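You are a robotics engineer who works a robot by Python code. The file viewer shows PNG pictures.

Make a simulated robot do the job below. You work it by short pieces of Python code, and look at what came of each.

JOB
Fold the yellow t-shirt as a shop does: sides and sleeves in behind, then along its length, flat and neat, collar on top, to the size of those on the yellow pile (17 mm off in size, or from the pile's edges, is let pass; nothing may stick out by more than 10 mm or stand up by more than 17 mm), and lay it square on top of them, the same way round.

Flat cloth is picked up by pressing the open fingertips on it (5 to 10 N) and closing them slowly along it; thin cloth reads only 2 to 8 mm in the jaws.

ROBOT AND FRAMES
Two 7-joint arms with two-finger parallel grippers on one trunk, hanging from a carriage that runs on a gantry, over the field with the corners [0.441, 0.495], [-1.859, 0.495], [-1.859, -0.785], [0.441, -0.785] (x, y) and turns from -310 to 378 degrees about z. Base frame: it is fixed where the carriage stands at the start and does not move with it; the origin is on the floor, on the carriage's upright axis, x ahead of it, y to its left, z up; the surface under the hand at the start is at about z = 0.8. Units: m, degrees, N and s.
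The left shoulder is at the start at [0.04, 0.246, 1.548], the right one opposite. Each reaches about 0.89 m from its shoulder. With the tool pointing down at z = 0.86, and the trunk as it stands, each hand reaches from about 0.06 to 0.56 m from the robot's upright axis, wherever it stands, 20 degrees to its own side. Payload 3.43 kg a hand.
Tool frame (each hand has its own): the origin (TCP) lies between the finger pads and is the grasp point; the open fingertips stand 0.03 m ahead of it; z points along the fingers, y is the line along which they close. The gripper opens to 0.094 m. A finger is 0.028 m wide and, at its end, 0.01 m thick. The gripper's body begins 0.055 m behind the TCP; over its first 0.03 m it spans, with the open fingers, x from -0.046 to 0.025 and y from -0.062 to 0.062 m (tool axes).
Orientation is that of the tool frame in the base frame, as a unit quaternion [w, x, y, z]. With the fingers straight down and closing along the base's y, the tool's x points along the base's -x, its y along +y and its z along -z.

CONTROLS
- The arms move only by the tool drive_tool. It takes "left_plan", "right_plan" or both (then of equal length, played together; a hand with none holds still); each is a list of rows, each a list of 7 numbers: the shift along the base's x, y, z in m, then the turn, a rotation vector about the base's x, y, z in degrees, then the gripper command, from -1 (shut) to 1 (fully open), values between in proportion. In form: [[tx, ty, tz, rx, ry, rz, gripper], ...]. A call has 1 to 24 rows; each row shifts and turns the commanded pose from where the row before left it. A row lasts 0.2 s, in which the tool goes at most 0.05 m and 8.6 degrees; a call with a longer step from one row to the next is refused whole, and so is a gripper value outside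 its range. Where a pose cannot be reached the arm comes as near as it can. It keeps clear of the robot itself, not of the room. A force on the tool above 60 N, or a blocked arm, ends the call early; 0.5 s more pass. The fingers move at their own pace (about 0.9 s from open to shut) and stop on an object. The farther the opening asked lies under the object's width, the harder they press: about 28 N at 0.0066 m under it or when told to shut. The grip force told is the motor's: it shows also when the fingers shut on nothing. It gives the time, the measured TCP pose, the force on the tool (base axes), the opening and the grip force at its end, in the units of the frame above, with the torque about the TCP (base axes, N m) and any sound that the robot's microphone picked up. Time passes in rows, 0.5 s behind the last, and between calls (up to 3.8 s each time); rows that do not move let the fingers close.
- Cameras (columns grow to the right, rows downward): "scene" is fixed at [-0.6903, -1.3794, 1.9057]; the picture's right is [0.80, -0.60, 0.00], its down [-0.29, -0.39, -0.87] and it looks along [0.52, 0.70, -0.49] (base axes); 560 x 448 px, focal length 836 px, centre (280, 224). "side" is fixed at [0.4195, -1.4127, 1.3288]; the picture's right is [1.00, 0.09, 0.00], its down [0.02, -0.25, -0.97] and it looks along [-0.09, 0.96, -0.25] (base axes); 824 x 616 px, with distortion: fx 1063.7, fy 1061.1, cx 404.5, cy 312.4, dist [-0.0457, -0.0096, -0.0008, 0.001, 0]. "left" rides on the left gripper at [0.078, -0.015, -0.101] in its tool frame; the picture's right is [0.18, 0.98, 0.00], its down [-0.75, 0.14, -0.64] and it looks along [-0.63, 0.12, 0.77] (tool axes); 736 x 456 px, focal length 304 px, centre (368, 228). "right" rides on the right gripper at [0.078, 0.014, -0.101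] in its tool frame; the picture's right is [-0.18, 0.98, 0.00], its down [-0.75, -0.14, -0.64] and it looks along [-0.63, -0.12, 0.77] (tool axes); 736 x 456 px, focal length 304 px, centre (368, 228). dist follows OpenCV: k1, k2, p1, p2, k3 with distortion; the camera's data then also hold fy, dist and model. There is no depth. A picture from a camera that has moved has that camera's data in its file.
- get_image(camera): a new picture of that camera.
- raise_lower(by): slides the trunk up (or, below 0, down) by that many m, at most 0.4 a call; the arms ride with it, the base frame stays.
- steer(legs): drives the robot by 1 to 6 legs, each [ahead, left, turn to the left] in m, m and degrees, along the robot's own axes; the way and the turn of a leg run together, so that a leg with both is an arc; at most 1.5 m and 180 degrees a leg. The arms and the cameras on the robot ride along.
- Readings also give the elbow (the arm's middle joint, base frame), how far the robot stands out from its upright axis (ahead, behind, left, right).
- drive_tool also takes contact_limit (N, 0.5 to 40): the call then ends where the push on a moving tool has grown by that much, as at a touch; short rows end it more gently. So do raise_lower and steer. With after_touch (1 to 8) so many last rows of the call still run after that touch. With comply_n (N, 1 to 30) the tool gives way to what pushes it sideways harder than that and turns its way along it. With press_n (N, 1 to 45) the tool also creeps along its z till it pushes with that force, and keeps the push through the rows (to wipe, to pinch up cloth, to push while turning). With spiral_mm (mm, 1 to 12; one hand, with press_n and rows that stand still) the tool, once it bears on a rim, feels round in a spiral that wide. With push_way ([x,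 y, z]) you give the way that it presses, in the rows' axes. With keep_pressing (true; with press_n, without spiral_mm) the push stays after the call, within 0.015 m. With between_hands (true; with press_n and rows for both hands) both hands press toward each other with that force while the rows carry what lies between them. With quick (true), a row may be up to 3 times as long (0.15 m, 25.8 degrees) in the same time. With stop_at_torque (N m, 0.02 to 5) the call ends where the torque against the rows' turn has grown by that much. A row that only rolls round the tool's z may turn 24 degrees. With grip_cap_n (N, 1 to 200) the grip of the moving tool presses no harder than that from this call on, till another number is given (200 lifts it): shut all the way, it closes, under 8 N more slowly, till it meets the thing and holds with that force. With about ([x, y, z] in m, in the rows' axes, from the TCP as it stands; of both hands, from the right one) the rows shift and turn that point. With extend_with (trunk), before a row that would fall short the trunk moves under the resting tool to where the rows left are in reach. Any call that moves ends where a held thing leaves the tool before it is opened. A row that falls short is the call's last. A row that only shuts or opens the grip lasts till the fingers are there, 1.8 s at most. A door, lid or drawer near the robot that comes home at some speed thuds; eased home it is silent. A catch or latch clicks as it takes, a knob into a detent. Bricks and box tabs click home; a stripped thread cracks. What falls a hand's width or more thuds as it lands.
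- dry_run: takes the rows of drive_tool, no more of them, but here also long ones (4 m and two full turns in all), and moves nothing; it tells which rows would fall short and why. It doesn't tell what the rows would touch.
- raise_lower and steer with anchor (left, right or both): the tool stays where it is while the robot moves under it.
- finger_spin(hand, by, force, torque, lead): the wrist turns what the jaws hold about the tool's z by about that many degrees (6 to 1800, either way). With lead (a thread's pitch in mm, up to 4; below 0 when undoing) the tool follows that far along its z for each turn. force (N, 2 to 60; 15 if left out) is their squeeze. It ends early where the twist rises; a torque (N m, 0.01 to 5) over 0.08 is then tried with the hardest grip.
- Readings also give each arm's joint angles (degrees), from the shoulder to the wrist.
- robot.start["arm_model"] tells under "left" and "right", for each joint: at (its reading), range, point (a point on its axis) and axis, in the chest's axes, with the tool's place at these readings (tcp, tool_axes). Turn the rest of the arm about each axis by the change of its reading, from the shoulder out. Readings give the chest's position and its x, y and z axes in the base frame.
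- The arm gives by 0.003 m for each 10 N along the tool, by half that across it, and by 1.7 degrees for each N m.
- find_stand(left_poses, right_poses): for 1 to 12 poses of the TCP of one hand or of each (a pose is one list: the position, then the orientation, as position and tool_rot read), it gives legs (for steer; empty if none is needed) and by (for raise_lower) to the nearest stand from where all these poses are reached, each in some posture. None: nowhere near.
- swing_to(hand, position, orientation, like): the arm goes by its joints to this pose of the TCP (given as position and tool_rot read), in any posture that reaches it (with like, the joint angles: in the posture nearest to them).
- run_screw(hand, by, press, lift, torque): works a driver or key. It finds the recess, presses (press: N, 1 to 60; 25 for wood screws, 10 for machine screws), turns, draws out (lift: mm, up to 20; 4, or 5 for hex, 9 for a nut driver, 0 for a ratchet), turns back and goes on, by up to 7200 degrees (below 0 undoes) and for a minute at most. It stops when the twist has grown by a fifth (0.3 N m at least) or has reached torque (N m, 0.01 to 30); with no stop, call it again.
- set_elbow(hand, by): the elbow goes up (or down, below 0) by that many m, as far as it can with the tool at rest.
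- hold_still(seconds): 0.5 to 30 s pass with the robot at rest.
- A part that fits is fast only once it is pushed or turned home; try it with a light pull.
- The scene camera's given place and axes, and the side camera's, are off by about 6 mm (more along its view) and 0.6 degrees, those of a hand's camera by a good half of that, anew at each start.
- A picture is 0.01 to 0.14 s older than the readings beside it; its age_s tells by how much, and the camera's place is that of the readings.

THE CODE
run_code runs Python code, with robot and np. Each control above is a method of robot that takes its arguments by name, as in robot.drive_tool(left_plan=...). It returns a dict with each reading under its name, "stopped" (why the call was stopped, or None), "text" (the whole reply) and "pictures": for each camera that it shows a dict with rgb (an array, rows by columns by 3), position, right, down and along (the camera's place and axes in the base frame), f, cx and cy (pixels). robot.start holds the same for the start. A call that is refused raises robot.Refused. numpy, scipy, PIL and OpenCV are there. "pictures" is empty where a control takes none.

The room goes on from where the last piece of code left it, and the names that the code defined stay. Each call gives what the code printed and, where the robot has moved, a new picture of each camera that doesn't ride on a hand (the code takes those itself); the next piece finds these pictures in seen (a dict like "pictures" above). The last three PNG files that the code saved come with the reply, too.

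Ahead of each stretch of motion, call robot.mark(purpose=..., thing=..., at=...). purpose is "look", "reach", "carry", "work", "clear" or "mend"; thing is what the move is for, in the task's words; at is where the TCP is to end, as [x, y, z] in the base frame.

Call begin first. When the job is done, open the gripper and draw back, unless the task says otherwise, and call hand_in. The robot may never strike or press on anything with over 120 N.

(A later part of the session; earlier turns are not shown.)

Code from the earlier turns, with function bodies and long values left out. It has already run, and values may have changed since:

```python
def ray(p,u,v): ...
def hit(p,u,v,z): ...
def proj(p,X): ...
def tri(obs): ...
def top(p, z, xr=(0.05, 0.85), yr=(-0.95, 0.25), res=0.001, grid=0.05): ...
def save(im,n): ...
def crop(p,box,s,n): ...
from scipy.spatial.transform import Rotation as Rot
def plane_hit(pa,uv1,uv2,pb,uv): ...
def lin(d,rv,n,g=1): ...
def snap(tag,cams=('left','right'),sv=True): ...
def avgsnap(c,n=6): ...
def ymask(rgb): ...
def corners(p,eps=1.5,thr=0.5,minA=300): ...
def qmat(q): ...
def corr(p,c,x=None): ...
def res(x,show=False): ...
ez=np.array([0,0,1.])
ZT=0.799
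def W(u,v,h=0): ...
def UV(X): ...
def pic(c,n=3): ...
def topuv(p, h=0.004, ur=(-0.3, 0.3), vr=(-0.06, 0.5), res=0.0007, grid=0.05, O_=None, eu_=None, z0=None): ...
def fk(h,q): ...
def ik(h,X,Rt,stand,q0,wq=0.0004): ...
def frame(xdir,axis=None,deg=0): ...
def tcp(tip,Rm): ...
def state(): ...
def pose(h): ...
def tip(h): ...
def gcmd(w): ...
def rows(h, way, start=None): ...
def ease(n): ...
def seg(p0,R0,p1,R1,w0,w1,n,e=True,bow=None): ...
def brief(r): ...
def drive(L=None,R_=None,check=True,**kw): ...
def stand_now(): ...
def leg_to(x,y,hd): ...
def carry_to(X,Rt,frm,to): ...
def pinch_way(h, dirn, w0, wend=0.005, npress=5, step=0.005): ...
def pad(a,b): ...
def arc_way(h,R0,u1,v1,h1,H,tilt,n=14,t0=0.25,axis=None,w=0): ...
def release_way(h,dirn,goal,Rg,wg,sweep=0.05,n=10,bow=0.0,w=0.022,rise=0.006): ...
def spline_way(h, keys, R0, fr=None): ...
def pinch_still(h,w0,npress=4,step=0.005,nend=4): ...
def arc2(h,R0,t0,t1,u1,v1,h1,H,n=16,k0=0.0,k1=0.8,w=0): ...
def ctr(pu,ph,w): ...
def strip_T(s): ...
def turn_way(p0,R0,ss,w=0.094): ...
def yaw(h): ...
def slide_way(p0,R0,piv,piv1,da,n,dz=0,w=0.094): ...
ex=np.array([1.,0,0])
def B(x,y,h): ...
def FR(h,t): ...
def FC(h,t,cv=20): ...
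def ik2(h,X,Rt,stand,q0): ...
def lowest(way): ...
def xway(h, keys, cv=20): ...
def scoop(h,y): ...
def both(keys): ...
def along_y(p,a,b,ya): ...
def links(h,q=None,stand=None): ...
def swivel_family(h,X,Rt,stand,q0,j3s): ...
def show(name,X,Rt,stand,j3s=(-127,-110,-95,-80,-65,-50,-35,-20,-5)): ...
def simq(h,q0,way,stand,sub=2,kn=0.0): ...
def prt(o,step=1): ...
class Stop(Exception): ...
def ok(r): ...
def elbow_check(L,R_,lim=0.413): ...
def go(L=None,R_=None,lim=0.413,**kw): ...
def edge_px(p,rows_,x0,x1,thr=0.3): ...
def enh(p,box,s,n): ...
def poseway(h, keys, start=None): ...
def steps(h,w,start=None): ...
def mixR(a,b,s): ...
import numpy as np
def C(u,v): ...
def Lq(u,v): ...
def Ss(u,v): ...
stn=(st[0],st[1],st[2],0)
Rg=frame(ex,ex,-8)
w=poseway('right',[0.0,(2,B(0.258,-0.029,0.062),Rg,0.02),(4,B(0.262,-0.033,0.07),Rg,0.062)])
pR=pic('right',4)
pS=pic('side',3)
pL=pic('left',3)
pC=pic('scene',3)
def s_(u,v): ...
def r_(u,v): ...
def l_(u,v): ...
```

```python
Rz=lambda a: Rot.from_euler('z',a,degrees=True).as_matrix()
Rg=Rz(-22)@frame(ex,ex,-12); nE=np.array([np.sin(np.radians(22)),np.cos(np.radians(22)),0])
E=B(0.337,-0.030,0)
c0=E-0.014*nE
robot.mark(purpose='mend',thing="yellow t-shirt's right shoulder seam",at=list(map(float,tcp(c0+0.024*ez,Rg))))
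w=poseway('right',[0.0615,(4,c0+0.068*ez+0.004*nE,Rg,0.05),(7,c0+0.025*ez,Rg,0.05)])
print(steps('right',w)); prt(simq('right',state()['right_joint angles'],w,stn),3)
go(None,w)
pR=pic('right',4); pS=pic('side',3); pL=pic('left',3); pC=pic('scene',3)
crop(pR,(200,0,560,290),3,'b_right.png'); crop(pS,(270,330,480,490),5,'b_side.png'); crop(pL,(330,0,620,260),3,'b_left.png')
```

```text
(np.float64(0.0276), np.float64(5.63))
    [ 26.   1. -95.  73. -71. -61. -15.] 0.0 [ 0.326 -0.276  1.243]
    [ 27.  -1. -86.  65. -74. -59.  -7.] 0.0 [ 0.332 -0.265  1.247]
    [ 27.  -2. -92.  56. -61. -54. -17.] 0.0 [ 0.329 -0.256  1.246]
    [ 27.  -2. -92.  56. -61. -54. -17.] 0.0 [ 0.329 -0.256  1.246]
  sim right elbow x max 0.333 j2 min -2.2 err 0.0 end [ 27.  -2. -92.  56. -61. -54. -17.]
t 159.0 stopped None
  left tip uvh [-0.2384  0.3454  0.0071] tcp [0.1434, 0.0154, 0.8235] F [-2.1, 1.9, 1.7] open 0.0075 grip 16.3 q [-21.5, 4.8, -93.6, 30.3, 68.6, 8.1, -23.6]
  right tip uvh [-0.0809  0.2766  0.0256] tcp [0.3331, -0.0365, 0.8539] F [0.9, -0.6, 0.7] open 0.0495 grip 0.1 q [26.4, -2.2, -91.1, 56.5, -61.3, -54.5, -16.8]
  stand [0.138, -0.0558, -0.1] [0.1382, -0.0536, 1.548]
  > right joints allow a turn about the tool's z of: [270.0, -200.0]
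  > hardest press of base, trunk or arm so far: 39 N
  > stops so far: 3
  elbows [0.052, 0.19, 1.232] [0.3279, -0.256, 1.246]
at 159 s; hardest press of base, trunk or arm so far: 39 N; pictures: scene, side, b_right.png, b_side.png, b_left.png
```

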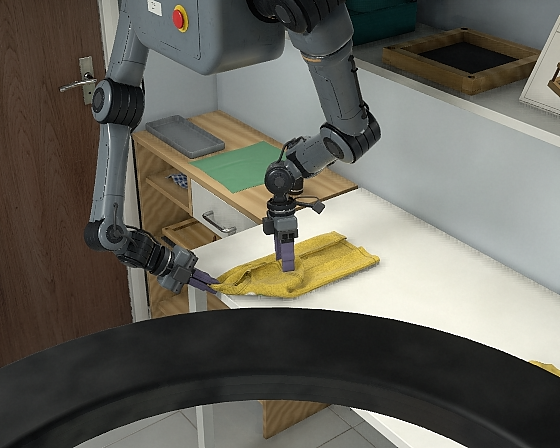

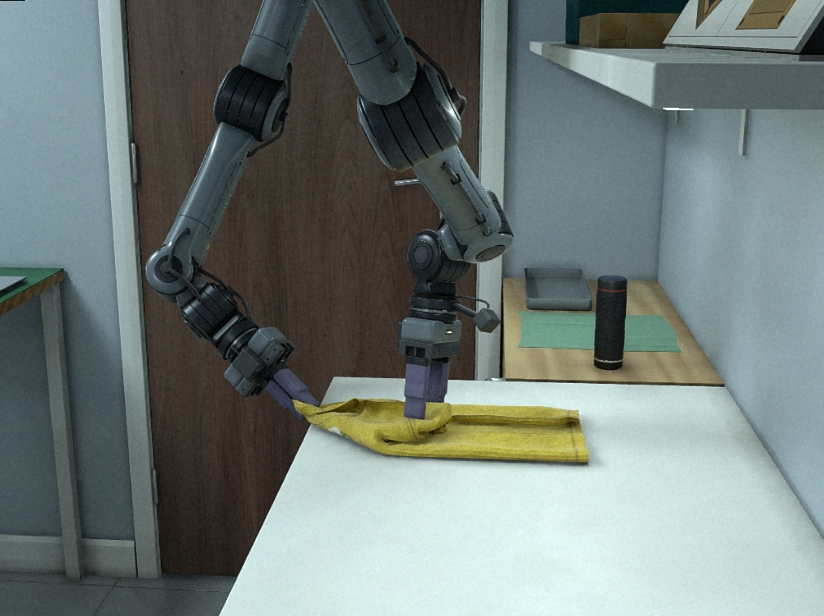

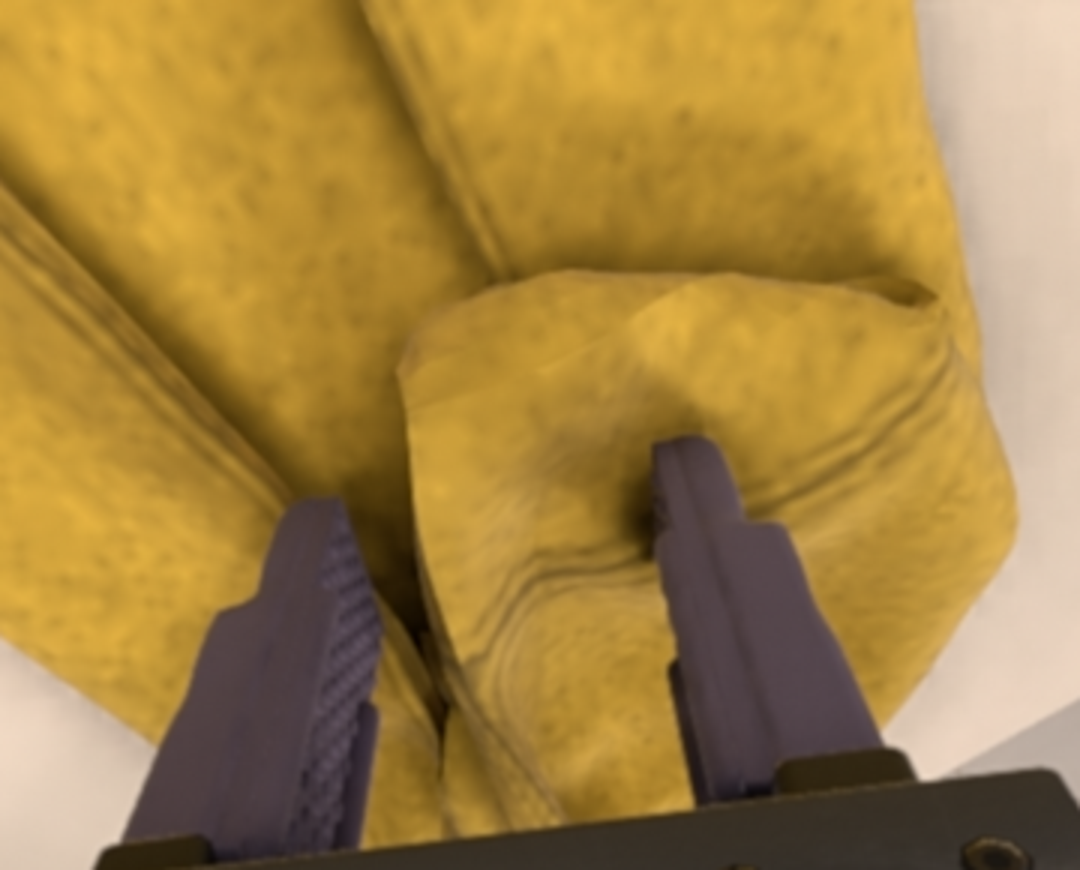

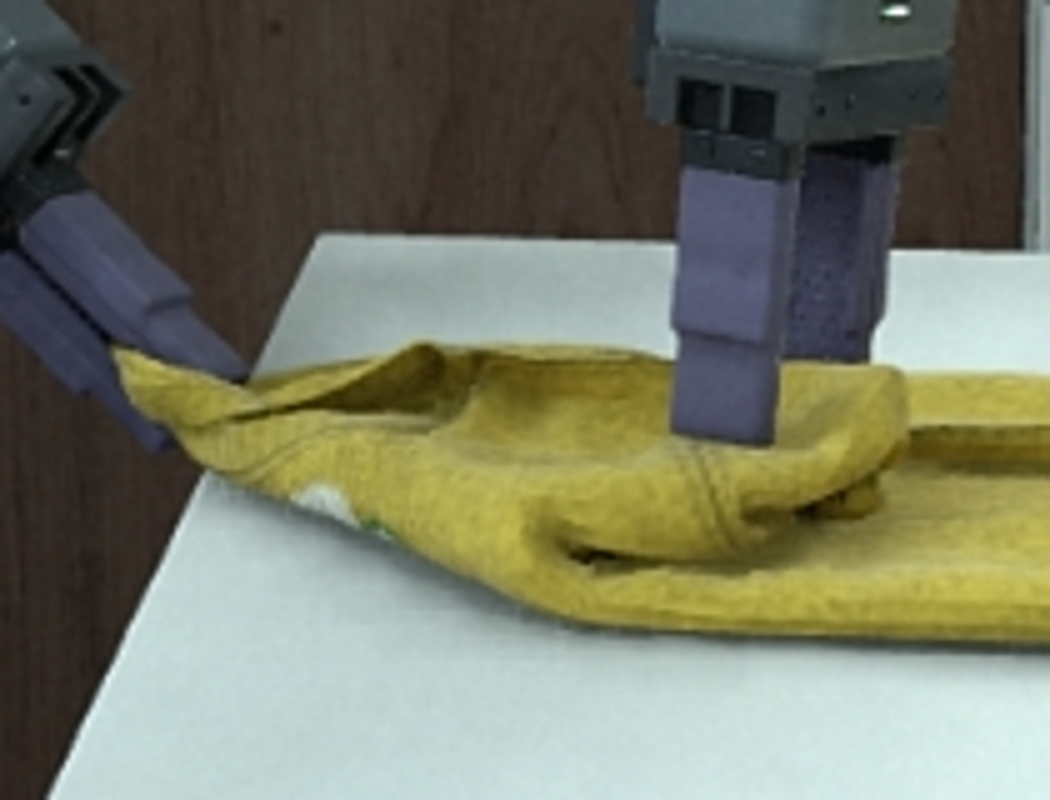

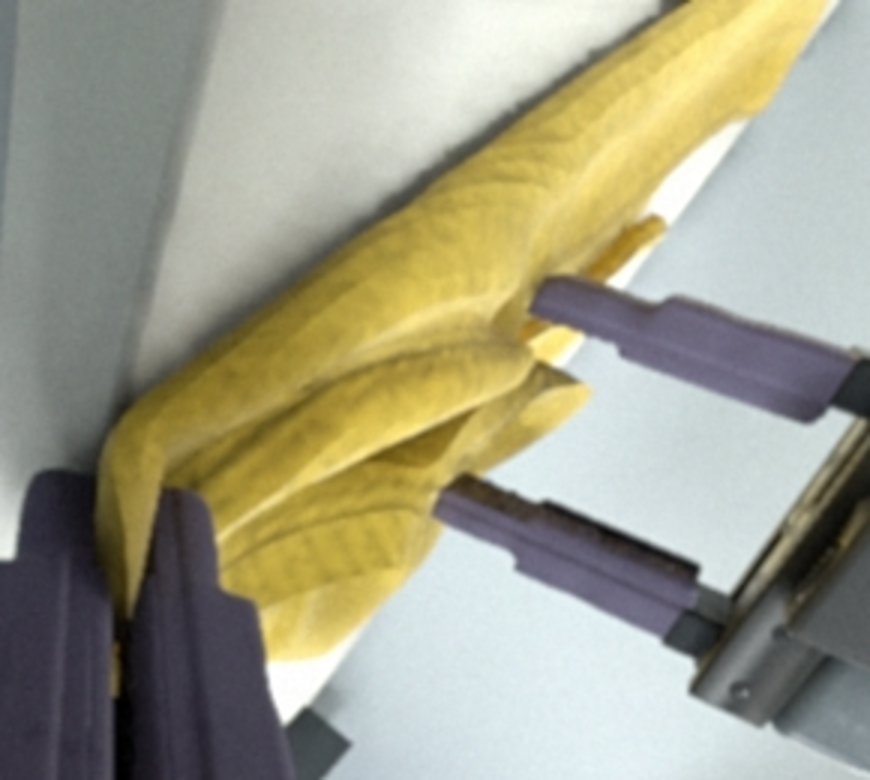

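```python
c1=tip('right')
w=[]
for s,op in ((0.25,0.042),(0.5,0.033),(0.75,0.024),(1,0.015),(1,0.007),(1,0),(1,0)):
    w.append((tcp(c1-0.011*s*nE-0.003*s*ez,Rg),Rg,op))
go(None,w)
pR=pic('right',4); pS=pic('side',3); pL=pic('left',3); pC=pic('scene',3)
crop(pR,(200,0,560,290),3,'b_right.png'); crop(pS,(270,330,480,490),5,'b_side.png'); crop(pL,(330,0,620,260),3,'b_left.png')
```

```text
sim right elbow x max 0.327 j2 min -1.7 err 0.0 end [ 26.  -0. -92.  58. -61. -54. -17.]
t 162.0 stopped None
  left tip uvh [-0.2384  0.3454  0.0071] tcp [0.1434, 0.0154, 0.8235] F [-2.0, 1.7, 1.5] open 0.0075 grip 16.0 q [-21.5, 4.8, -93.6, 30.3, 68.6, 8.1, -23.6]
  right tip uvh [-0.086   0.2672  0.0225] tcp [0.3293, -0.0465, 0.8508] F [1.1, 0.1, 0.5] open 0.0033 grip 27.6 q [26.2, -0.5, -91.7, 58.2, -60.7, -54.4, -16.7]
  stand [0.138, -0.0559, -0.1] [0.1382, -0.0537, 1.548]
  > right joints allow a turn about the tool's z of: [280.0, -200.0]
  > hardest press of base, trunk or arm so far: 39 N
  > stops so far: 3
  elbows [0.052, 0.19, 1.232] [0.327, -0.266, 1.244]
at 162 s; hardest press of base, trunk or arm so far: 39 N; pictures: scene, side, b_right.png, b_side.png, b_left.png
```

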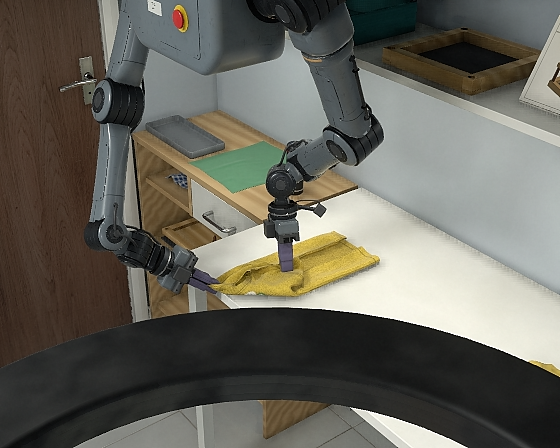

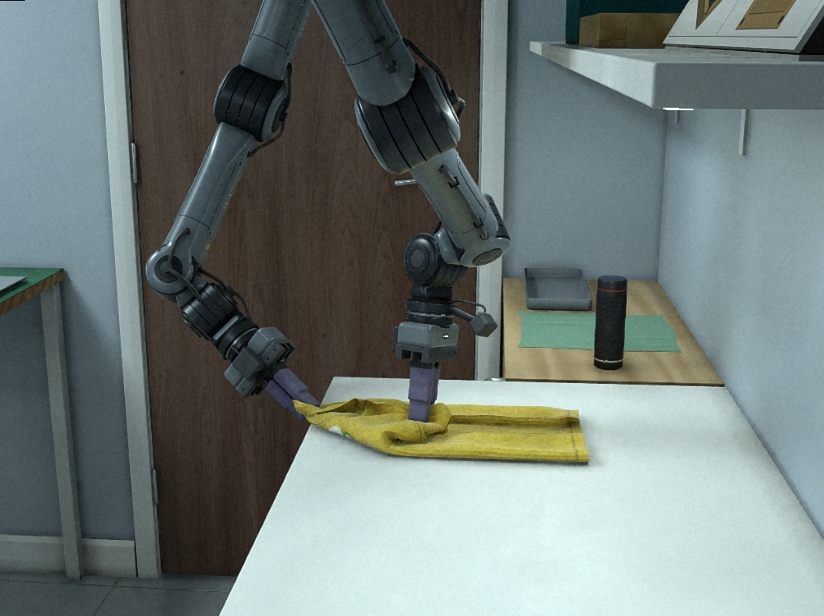

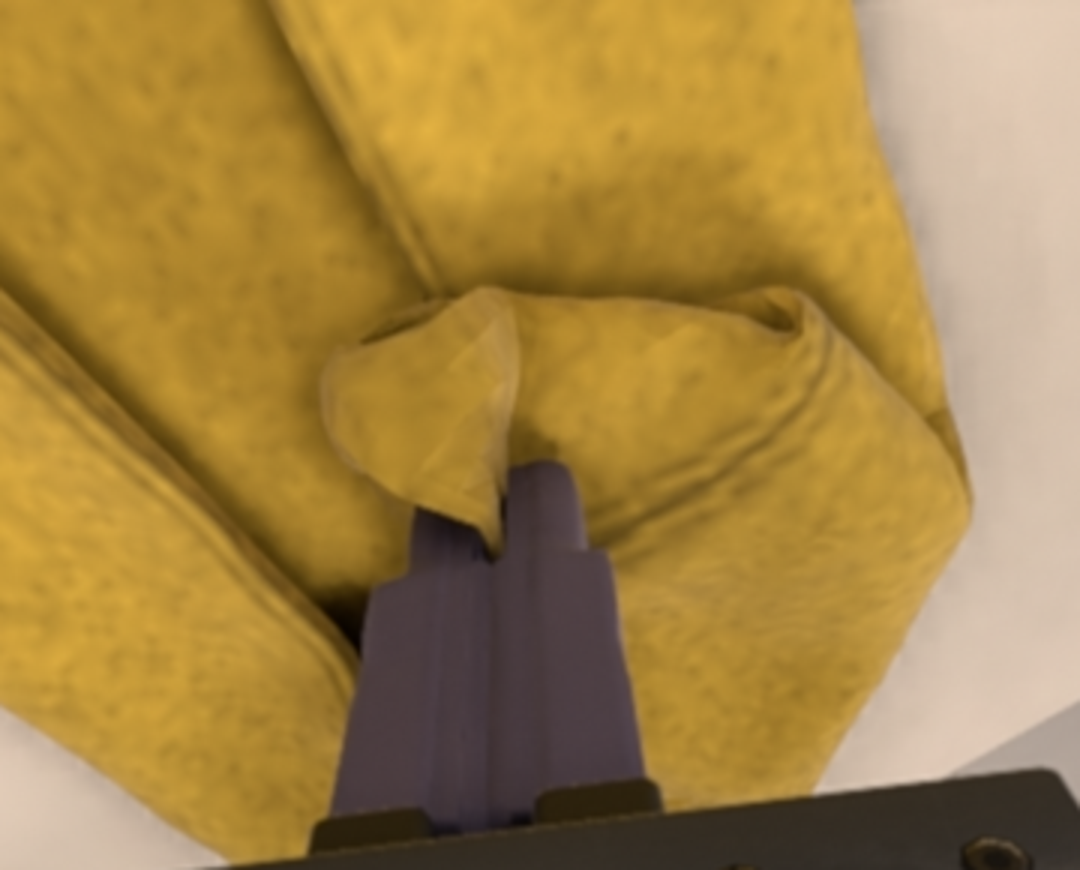

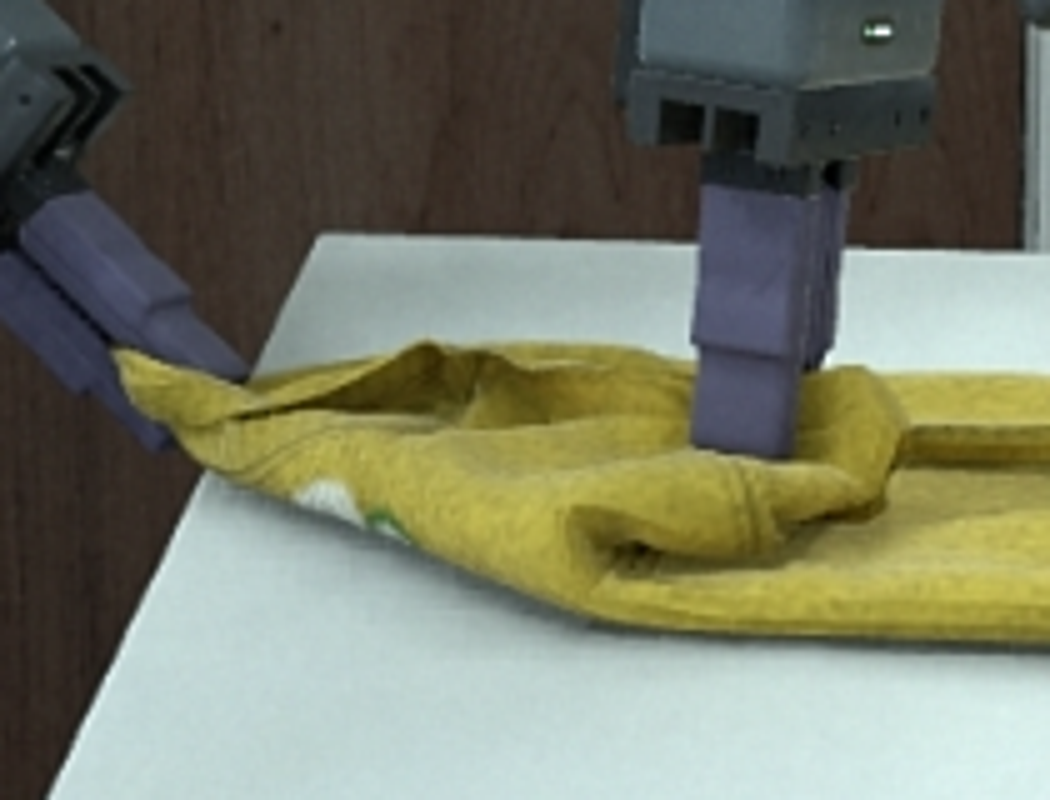

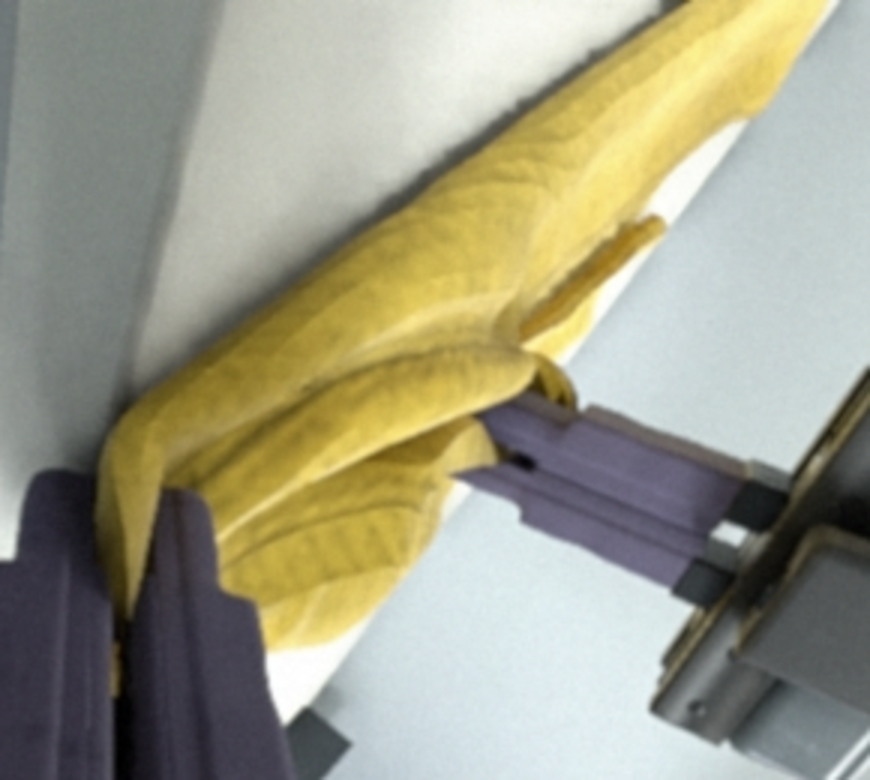

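```python
robot.mark(purpose='mend',thing="yellow t-shirt's dog-eared right shoulder",at=[0.155,-0.195,0.86])
RT=lambda yaw,t: Rz(yaw)@frame(ex,ex,t)
w=poseway('right',[0,(3,B(0.322,-0.056,0.065),RT(-25,-8),0),(7,B(0.275,-0.098,0.112),RT(-38,10),0),(11,B(0.212,-0.152,0.098),RT(-50,28),0),(15,B(0.174,-0.184,0.042),RT(-58,42),0)])
print(steps('right',w)); prt(simq('right',state()['right_joint angles'],w,stn),3)
go(None,w)
pR=pic('right',4); pS=pic('side',3); pL=pic('left',3); pC=pic('scene',3)
save(pR['rgb'],'b_right.png'); crop(pS,(220,330,480,510),4,'b_side.png'); crop(pC,(170,210,400,330),5,'b_scene.png')
```

```text
(np.float64(0.0251), np.float64(5.54))
    [ 26.   2. -90.  64. -63. -56. -13.] 0.0 [ 0.327 -0.281  1.243]
    [ 25.  12. -88.  84. -64. -60.  -5.] 0.0 [ 0.32  -0.342  1.242]
    [  31.   30. -108.  108.  -27.  -62.   -9.] 0.0 [ 0.328 -0.442  1.277]
    [  36.   26. -147.  107.   46.  -58.  -35.] 0.0 [ 0.339 -0.434  1.28 ]
    [  19.   27. -147.   91.   72.  -43.  -45.] 0.0 [ 0.253 -0.438  1.246]
    [   9.   23. -146.   72.   76.  -36.  -37.] 0.0 [ 0.202 -0.416  1.229]
  sim right elbow x max 0.366 j2 min 2.0 err 0.0 end [   9.   23. -146.   72.   76.  -36.  -37.]
t 165.5 stopped None
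  left tip uvh [-0.2383  0.3454  0.0068] tcp [0.1435, 0.0154, 0.8233] F [-2.0, 3.1, 1.1] open 0.0075 grip 16.3 q [-21.6, 4.4, -93.4, 29.4, 68.5, 8.5, -23.3]
  right tip uvh [-0.2544  0.1558  0.0422] tcp [0.1576, -0.1955, 0.8635] F [2.8, 2.7, -0.9] open 0.0033 grip 27.6 q [3.3, 28.3, -132.1, 73.9, 70.9, -26.8, -42.4]
  stand [0.138, -0.0559, -0.1] [0.1383, -0.0537, 1.5489]
  > right joints allow a turn about the tool's z of: [300.0, -130.0]
  > hardest press of base, trunk or arm so far: 39 N
  > stops so far: 3
  elbows [0.051, 0.188, 1.233] [0.175, -0.44, 1.239]
at 166 s; hardest press of base, trunk or arm so far: 39 N; pictures: scene, side, b_right.png, b_side.png, b_scene.png
```

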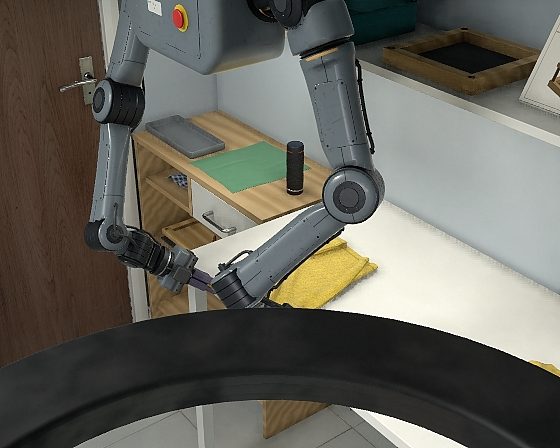

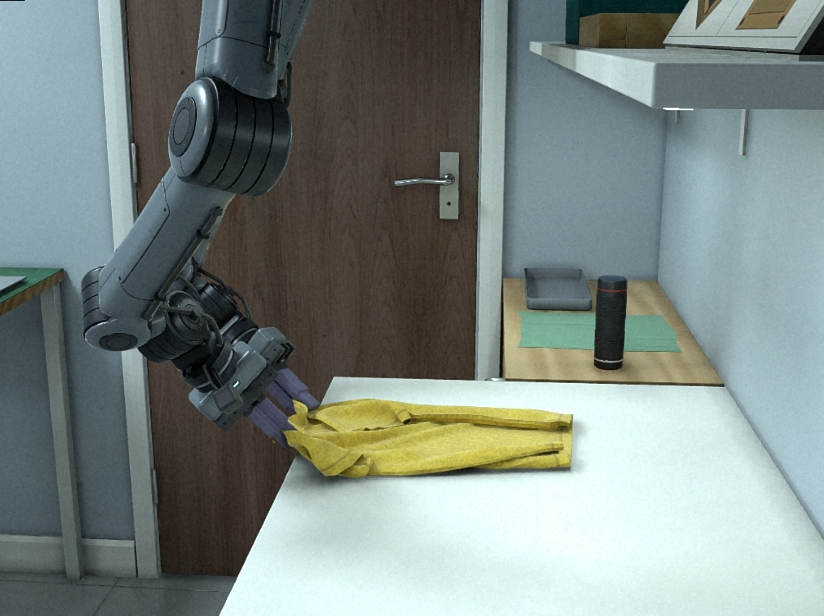

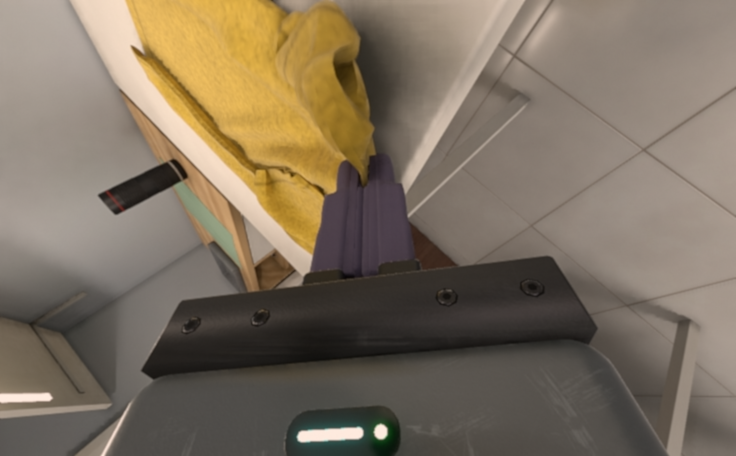

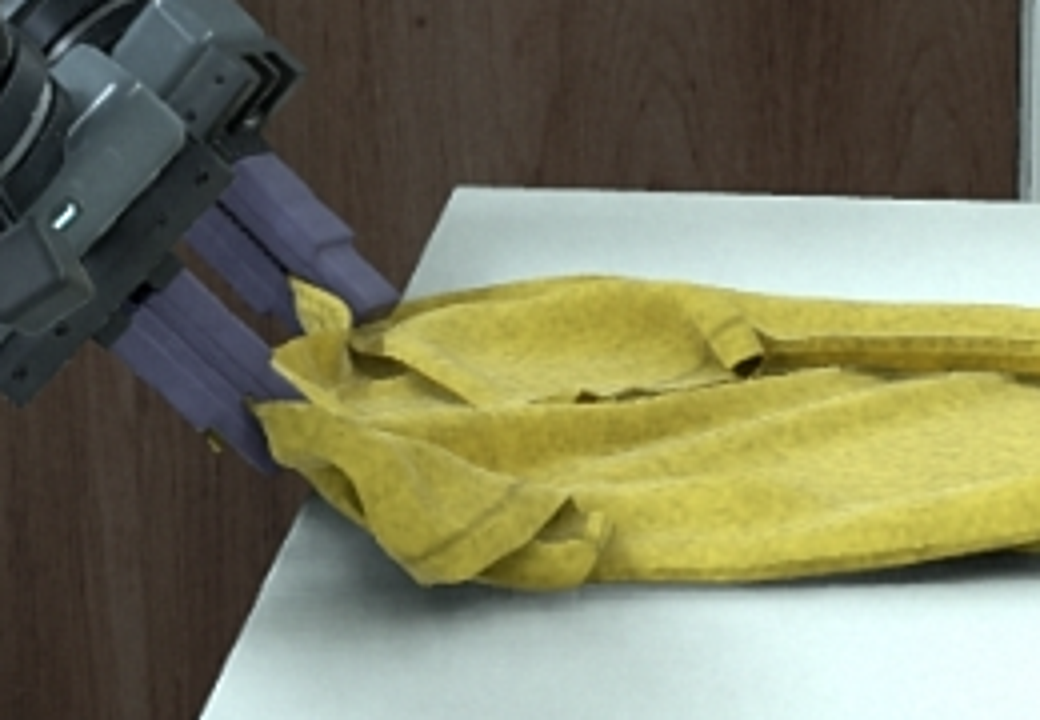

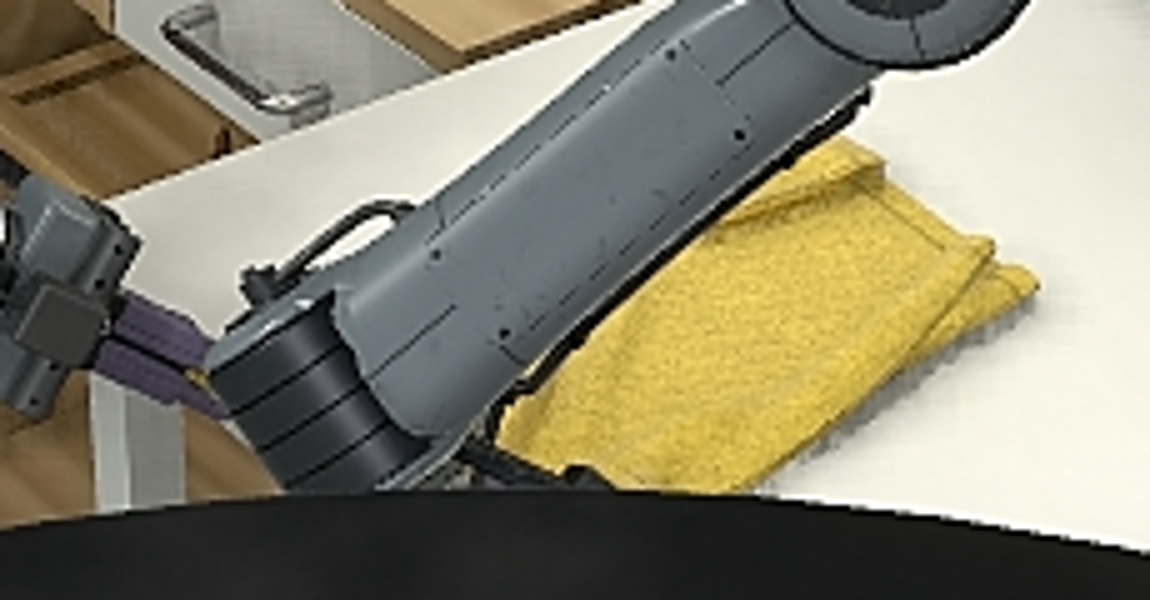

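```python
crop(pR,(100,0,420,290),4,'b_right.png'); crop(pL,(300,0,660,300),3,'b_left.png'); pS=pic('side',8); crop(pS,(270,385,590,490),4,'b_side.png')
for u,v in ((573,414),(570,468),(563,420)): print(hit(pS,u,v,ZT+0.005).round(3))
```

```text
[0.541 0.035 0.804]
[ 0.524 -0.162  0.804]
[0.525 0.01  0.804]
at 166 s; hardest press of base, trunk or arm so far: 39 N; pictures: b_right.png, b_left.png, b_side.png
```

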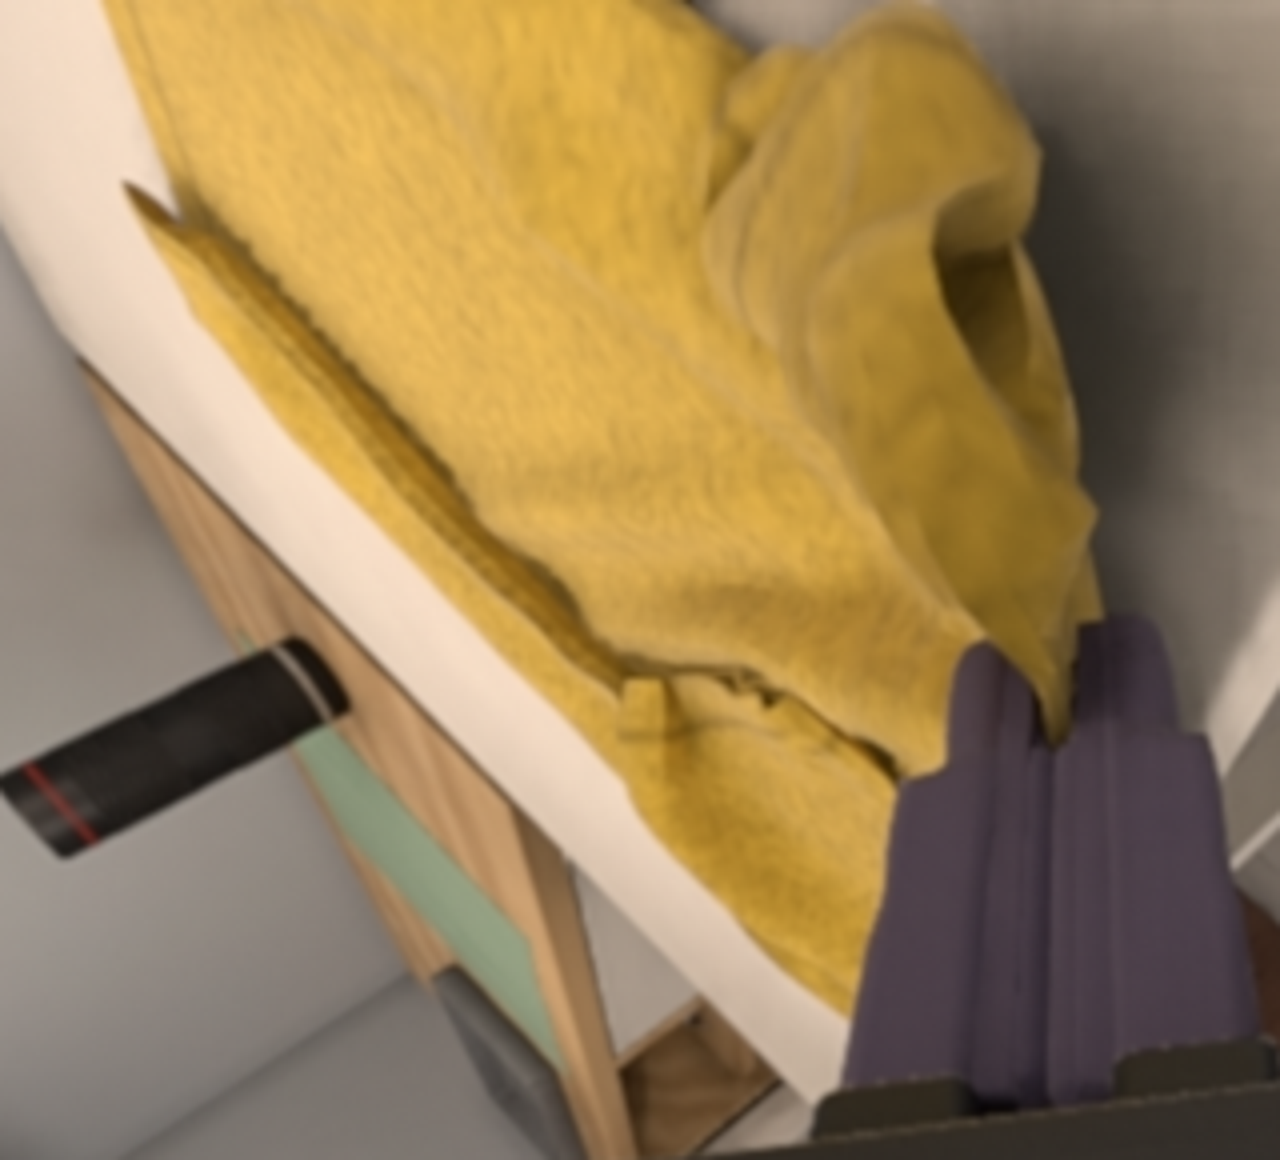

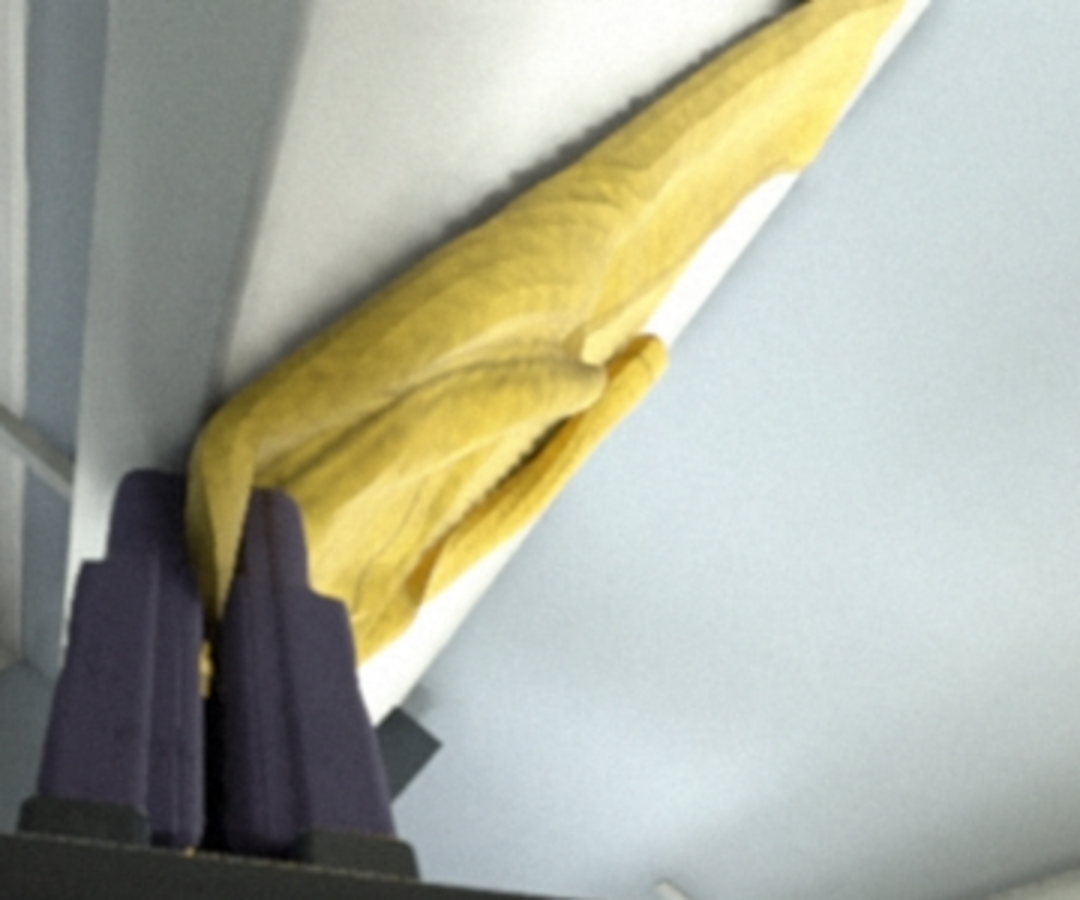

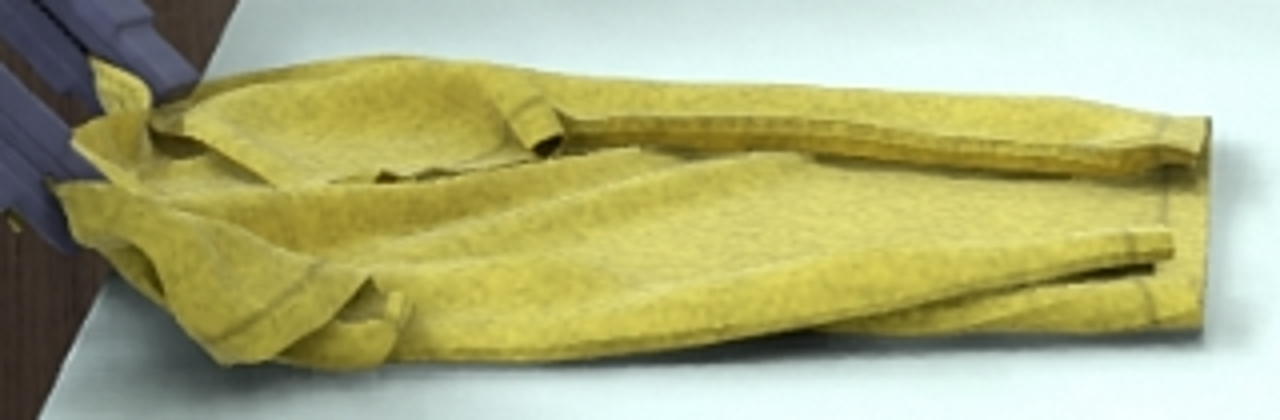

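```python
robot.mark(purpose='mend',thing="yellow t-shirt's right sleeve",at=[0.235,-0.19,0.93])
Re=RT(-58,42); P=B(0.165,-0.193,0.013); zb=Re[:,2]
w=poseway('right',[0,(3,P,Re,0),(4,P,Re,0.02),(5,P,Re,0.028),(6,P-0.008*zb,Re,0.03),(9,P-0.05*zb+0.01*ez,RT(-55,36),0.04),(16,B(0.225,-0.185,0.115),RT(-35,8),0.05)])
print(steps('right',w)); prt(simq('right',state()['right_joint angles'],w,stn),3)
go(None,w)
pR=pic('right',4); pS=pic('side',5); pL=pic('left',3); pC=pic('scene',3)
save(pR['rgb'],'b_right.png'); crop(pS,(270,385,590,505),4,'b_side.png'); crop(pC,(170,210,400,330),5,'b_scene.png')
```

```text
(np.float64(0.0286), np.float64(4.9))
    [   2.   27. -131.   69.   70.  -26.  -39.] 0.0 [ 0.167 -0.433  1.235]
    [   0.   26. -131.   64.   69.  -24.  -36.] 0.0 [ 0.158 -0.425  1.232]
    [   1.   29. -133.   71.   70.  -26.  -40.] 0.0 [ 0.165 -0.443  1.239]
    [   8.   36. -136.   90.   68.  -33.  -52.] 0.0 [ 0.194 -0.48   1.26 ]
    [  19.   41. -136.  107.   51.  -47.  -57.] 0.0 [ 0.246 -0.506  1.286]
    [  23.   46. -111.  116.   -3.  -61.  -38.] 0.0 [ 0.268 -0.522  1.306]
    [  23.   46. -111.  116.   -3.  -61.  -38.] 0.0 [ 0.268 -0.522  1.306]
  sim right elbow x max 0.27 j2 min 25.4 err 0.0 end [  23.   46. -111.  115.   -3.  -61.  -38.]
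t 170.3 stopped None
  left tip uvh [-0.2383  0.3454  0.007 ] tcp [0.1435, 0.0154, 0.8235] F [-1.5, 3.0, 2.3] open 0.0075 grip 16.3 q [-21.6, 4.5, -93.5, 29.7, 68.6, 8.3, -23.4]
  right tip uvh [-0.2044  0.1498  0.1149] tcp [0.2226, -0.1877, 0.9436] F [1.4, 0.0, -0.4] open 0.0501 grip 0.0 q [16.3, 47.0, -103.7, 115.3, -0.9, -60.6, -44.4]
  stand [0.138, -0.0559, -0.1] [0.1382, -0.0536, 1.5486]
  > right joints allow a turn about the tool's z of: [300.0, -180.0]
  > hardest press of base, trunk or arm so far: 39 N
  > stops so far: 3
  elbows [0.052, 0.188, 1.233] [0.242, -0.527, 1.304]
at 170 s; hardest press of base, trunk or arm so far: 39 N; pictures: scene, side, b_right.png, b_side.png, b_scene.png
```

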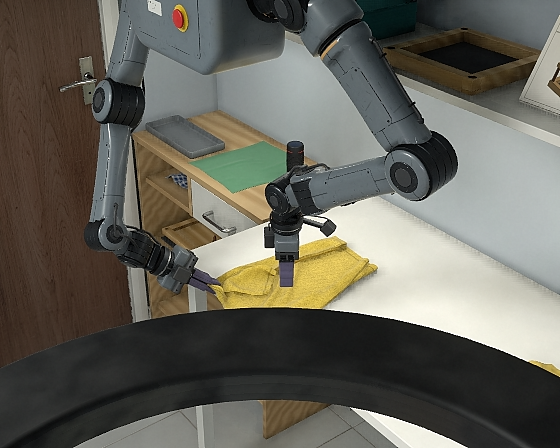

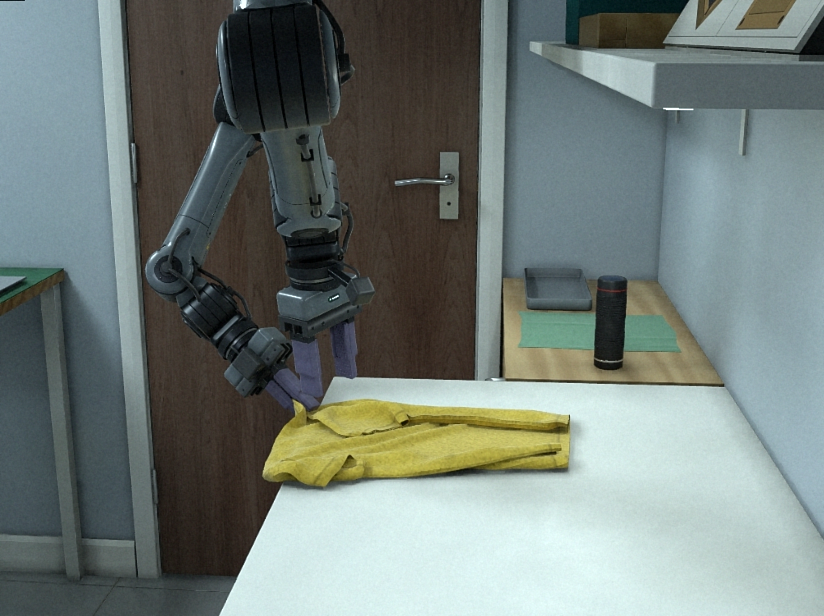

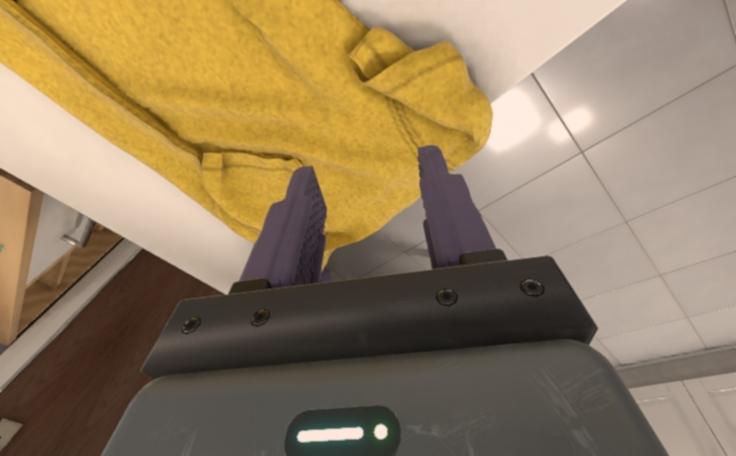

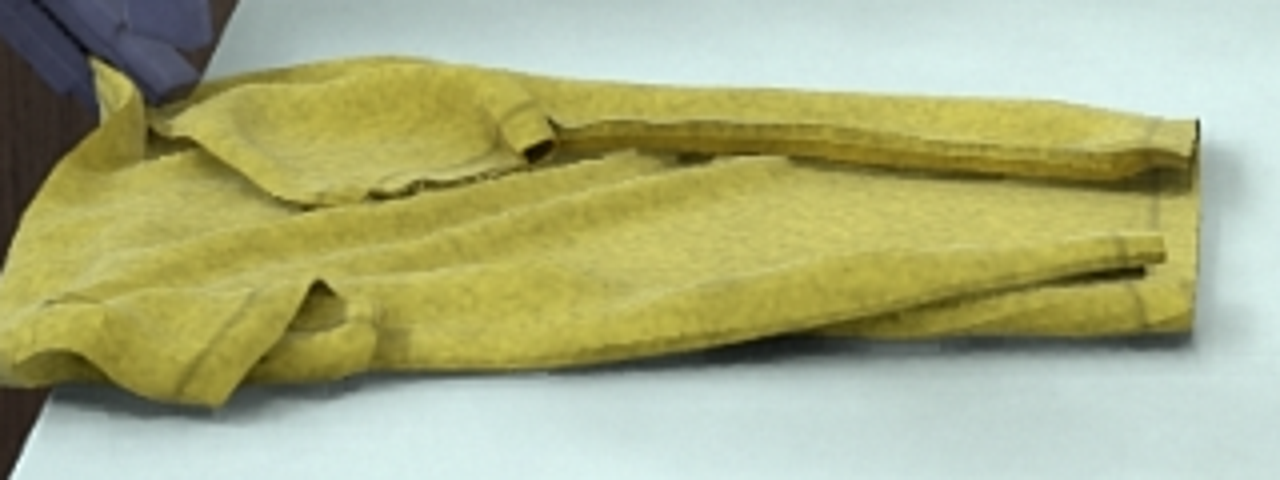

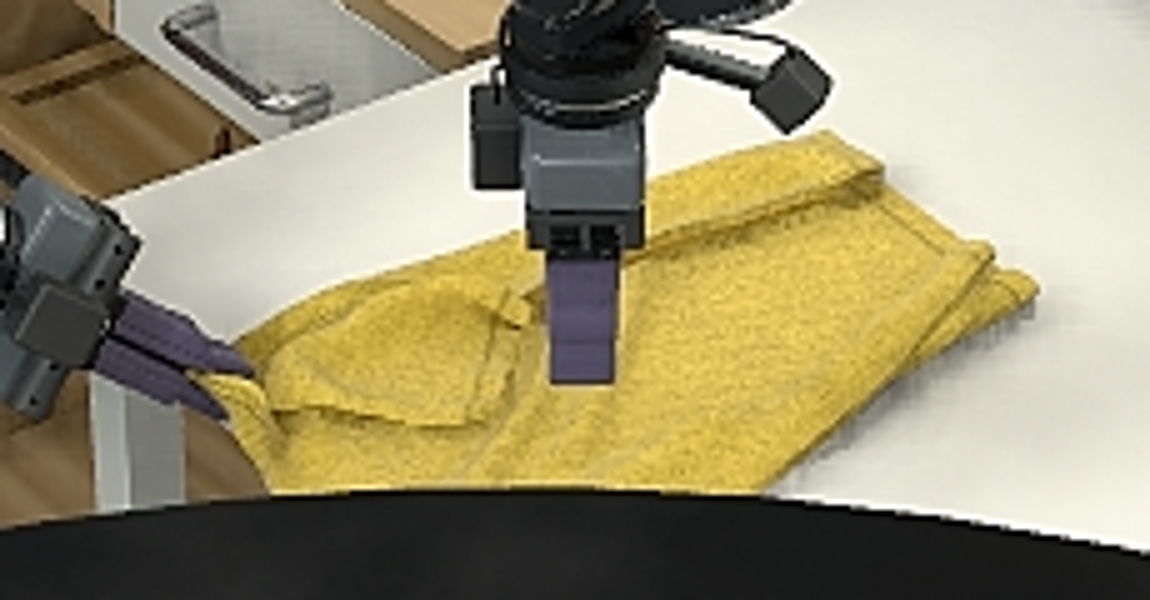

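```python
enh(pR,(290,0,520,190),5,'b_right.png')
a=top(pR,ZT+0.012,(0.08,0.45),(-0.32,0.1),0.0006); save(a,'b_top.png')
a=top(pC,ZT+0.012,(0.08,0.6),(-0.32,0.1),0.0007); save(a,'b_top2.png')
print('tip',tri([(pS,270+320/4,385+280/4),(pR,364,83)]))
print('cuff bend',tri([(pS,270+218/4,385+405/4),(pR,450,41)]))
print('left tip',tri([(pS,270+305/4,385+205/4),(pC,170+480/5,210+425/5)]))
print('left cuff low',tri([(pS,270+552/4,385+145/4),(pC,170+527/5,210+322/5),(pR,204,153)]))
print('hem R free',tri([(pS,270+1162/4,385+240/4),(pC,170+988/5,210+243/5)]))
print('hem L free',tri([(pS,270+1190/4,385+160/4),(pC,170+882/5,210+168/5)]))
print('hem L fold',tri([(pS,270+1197/4,385+122/4),(pC,170+828/5,210+132/5)]))
print('hem R fold',tri([(pS,270+1192/4,385+315/4),(pC,170+1040/5,210+283/5)]))
```

```text
tip (array([ 0.2495, -0.1885,  0.8241]), [array([-1.1, -0. ]), array([-1.5, -1.4])])
cuff bend (array([ 0.226 , -0.2431,  0.8056]), [array([-0.9, -0.1]), array([-1.1, -1.2])])
left tip (array([ 0.2336, -0.0968,  0.8125]), [array([-0.1,  0.1]), array([ 0. , -0.1])])
left cuff low (array([ 0.3089, -0.0315,  0.8089]), [array([-1.3,  1.9]), array([-0.1, -1.5]), array([-0.1, -1.3])])
hem R free (array([ 0.5126, -0.1342,  0.823 ]), [array([-0.1,  0.2]), array([ 0. , -0.1])])
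hem L free (array([ 0.5279, -0.0387,  0.8144]), [array([-0.2,  0.3]), array([ 0. , -0.2])])
hem L fold (array([0.5337, 0.01  , 0.8104]), [array([-0.1,  0.2]), array([ 0. , -0.1])])
hem R fold (array([ 0.5209, -0.1629,  0.8104]), [array([ 0.2, -0.3]), array([-0. ,  0.2])])
at 170 s; hardest press of base, trunk or arm so far: 39 N; pictures: b_right.png, b_top.png, b_top2.png
```

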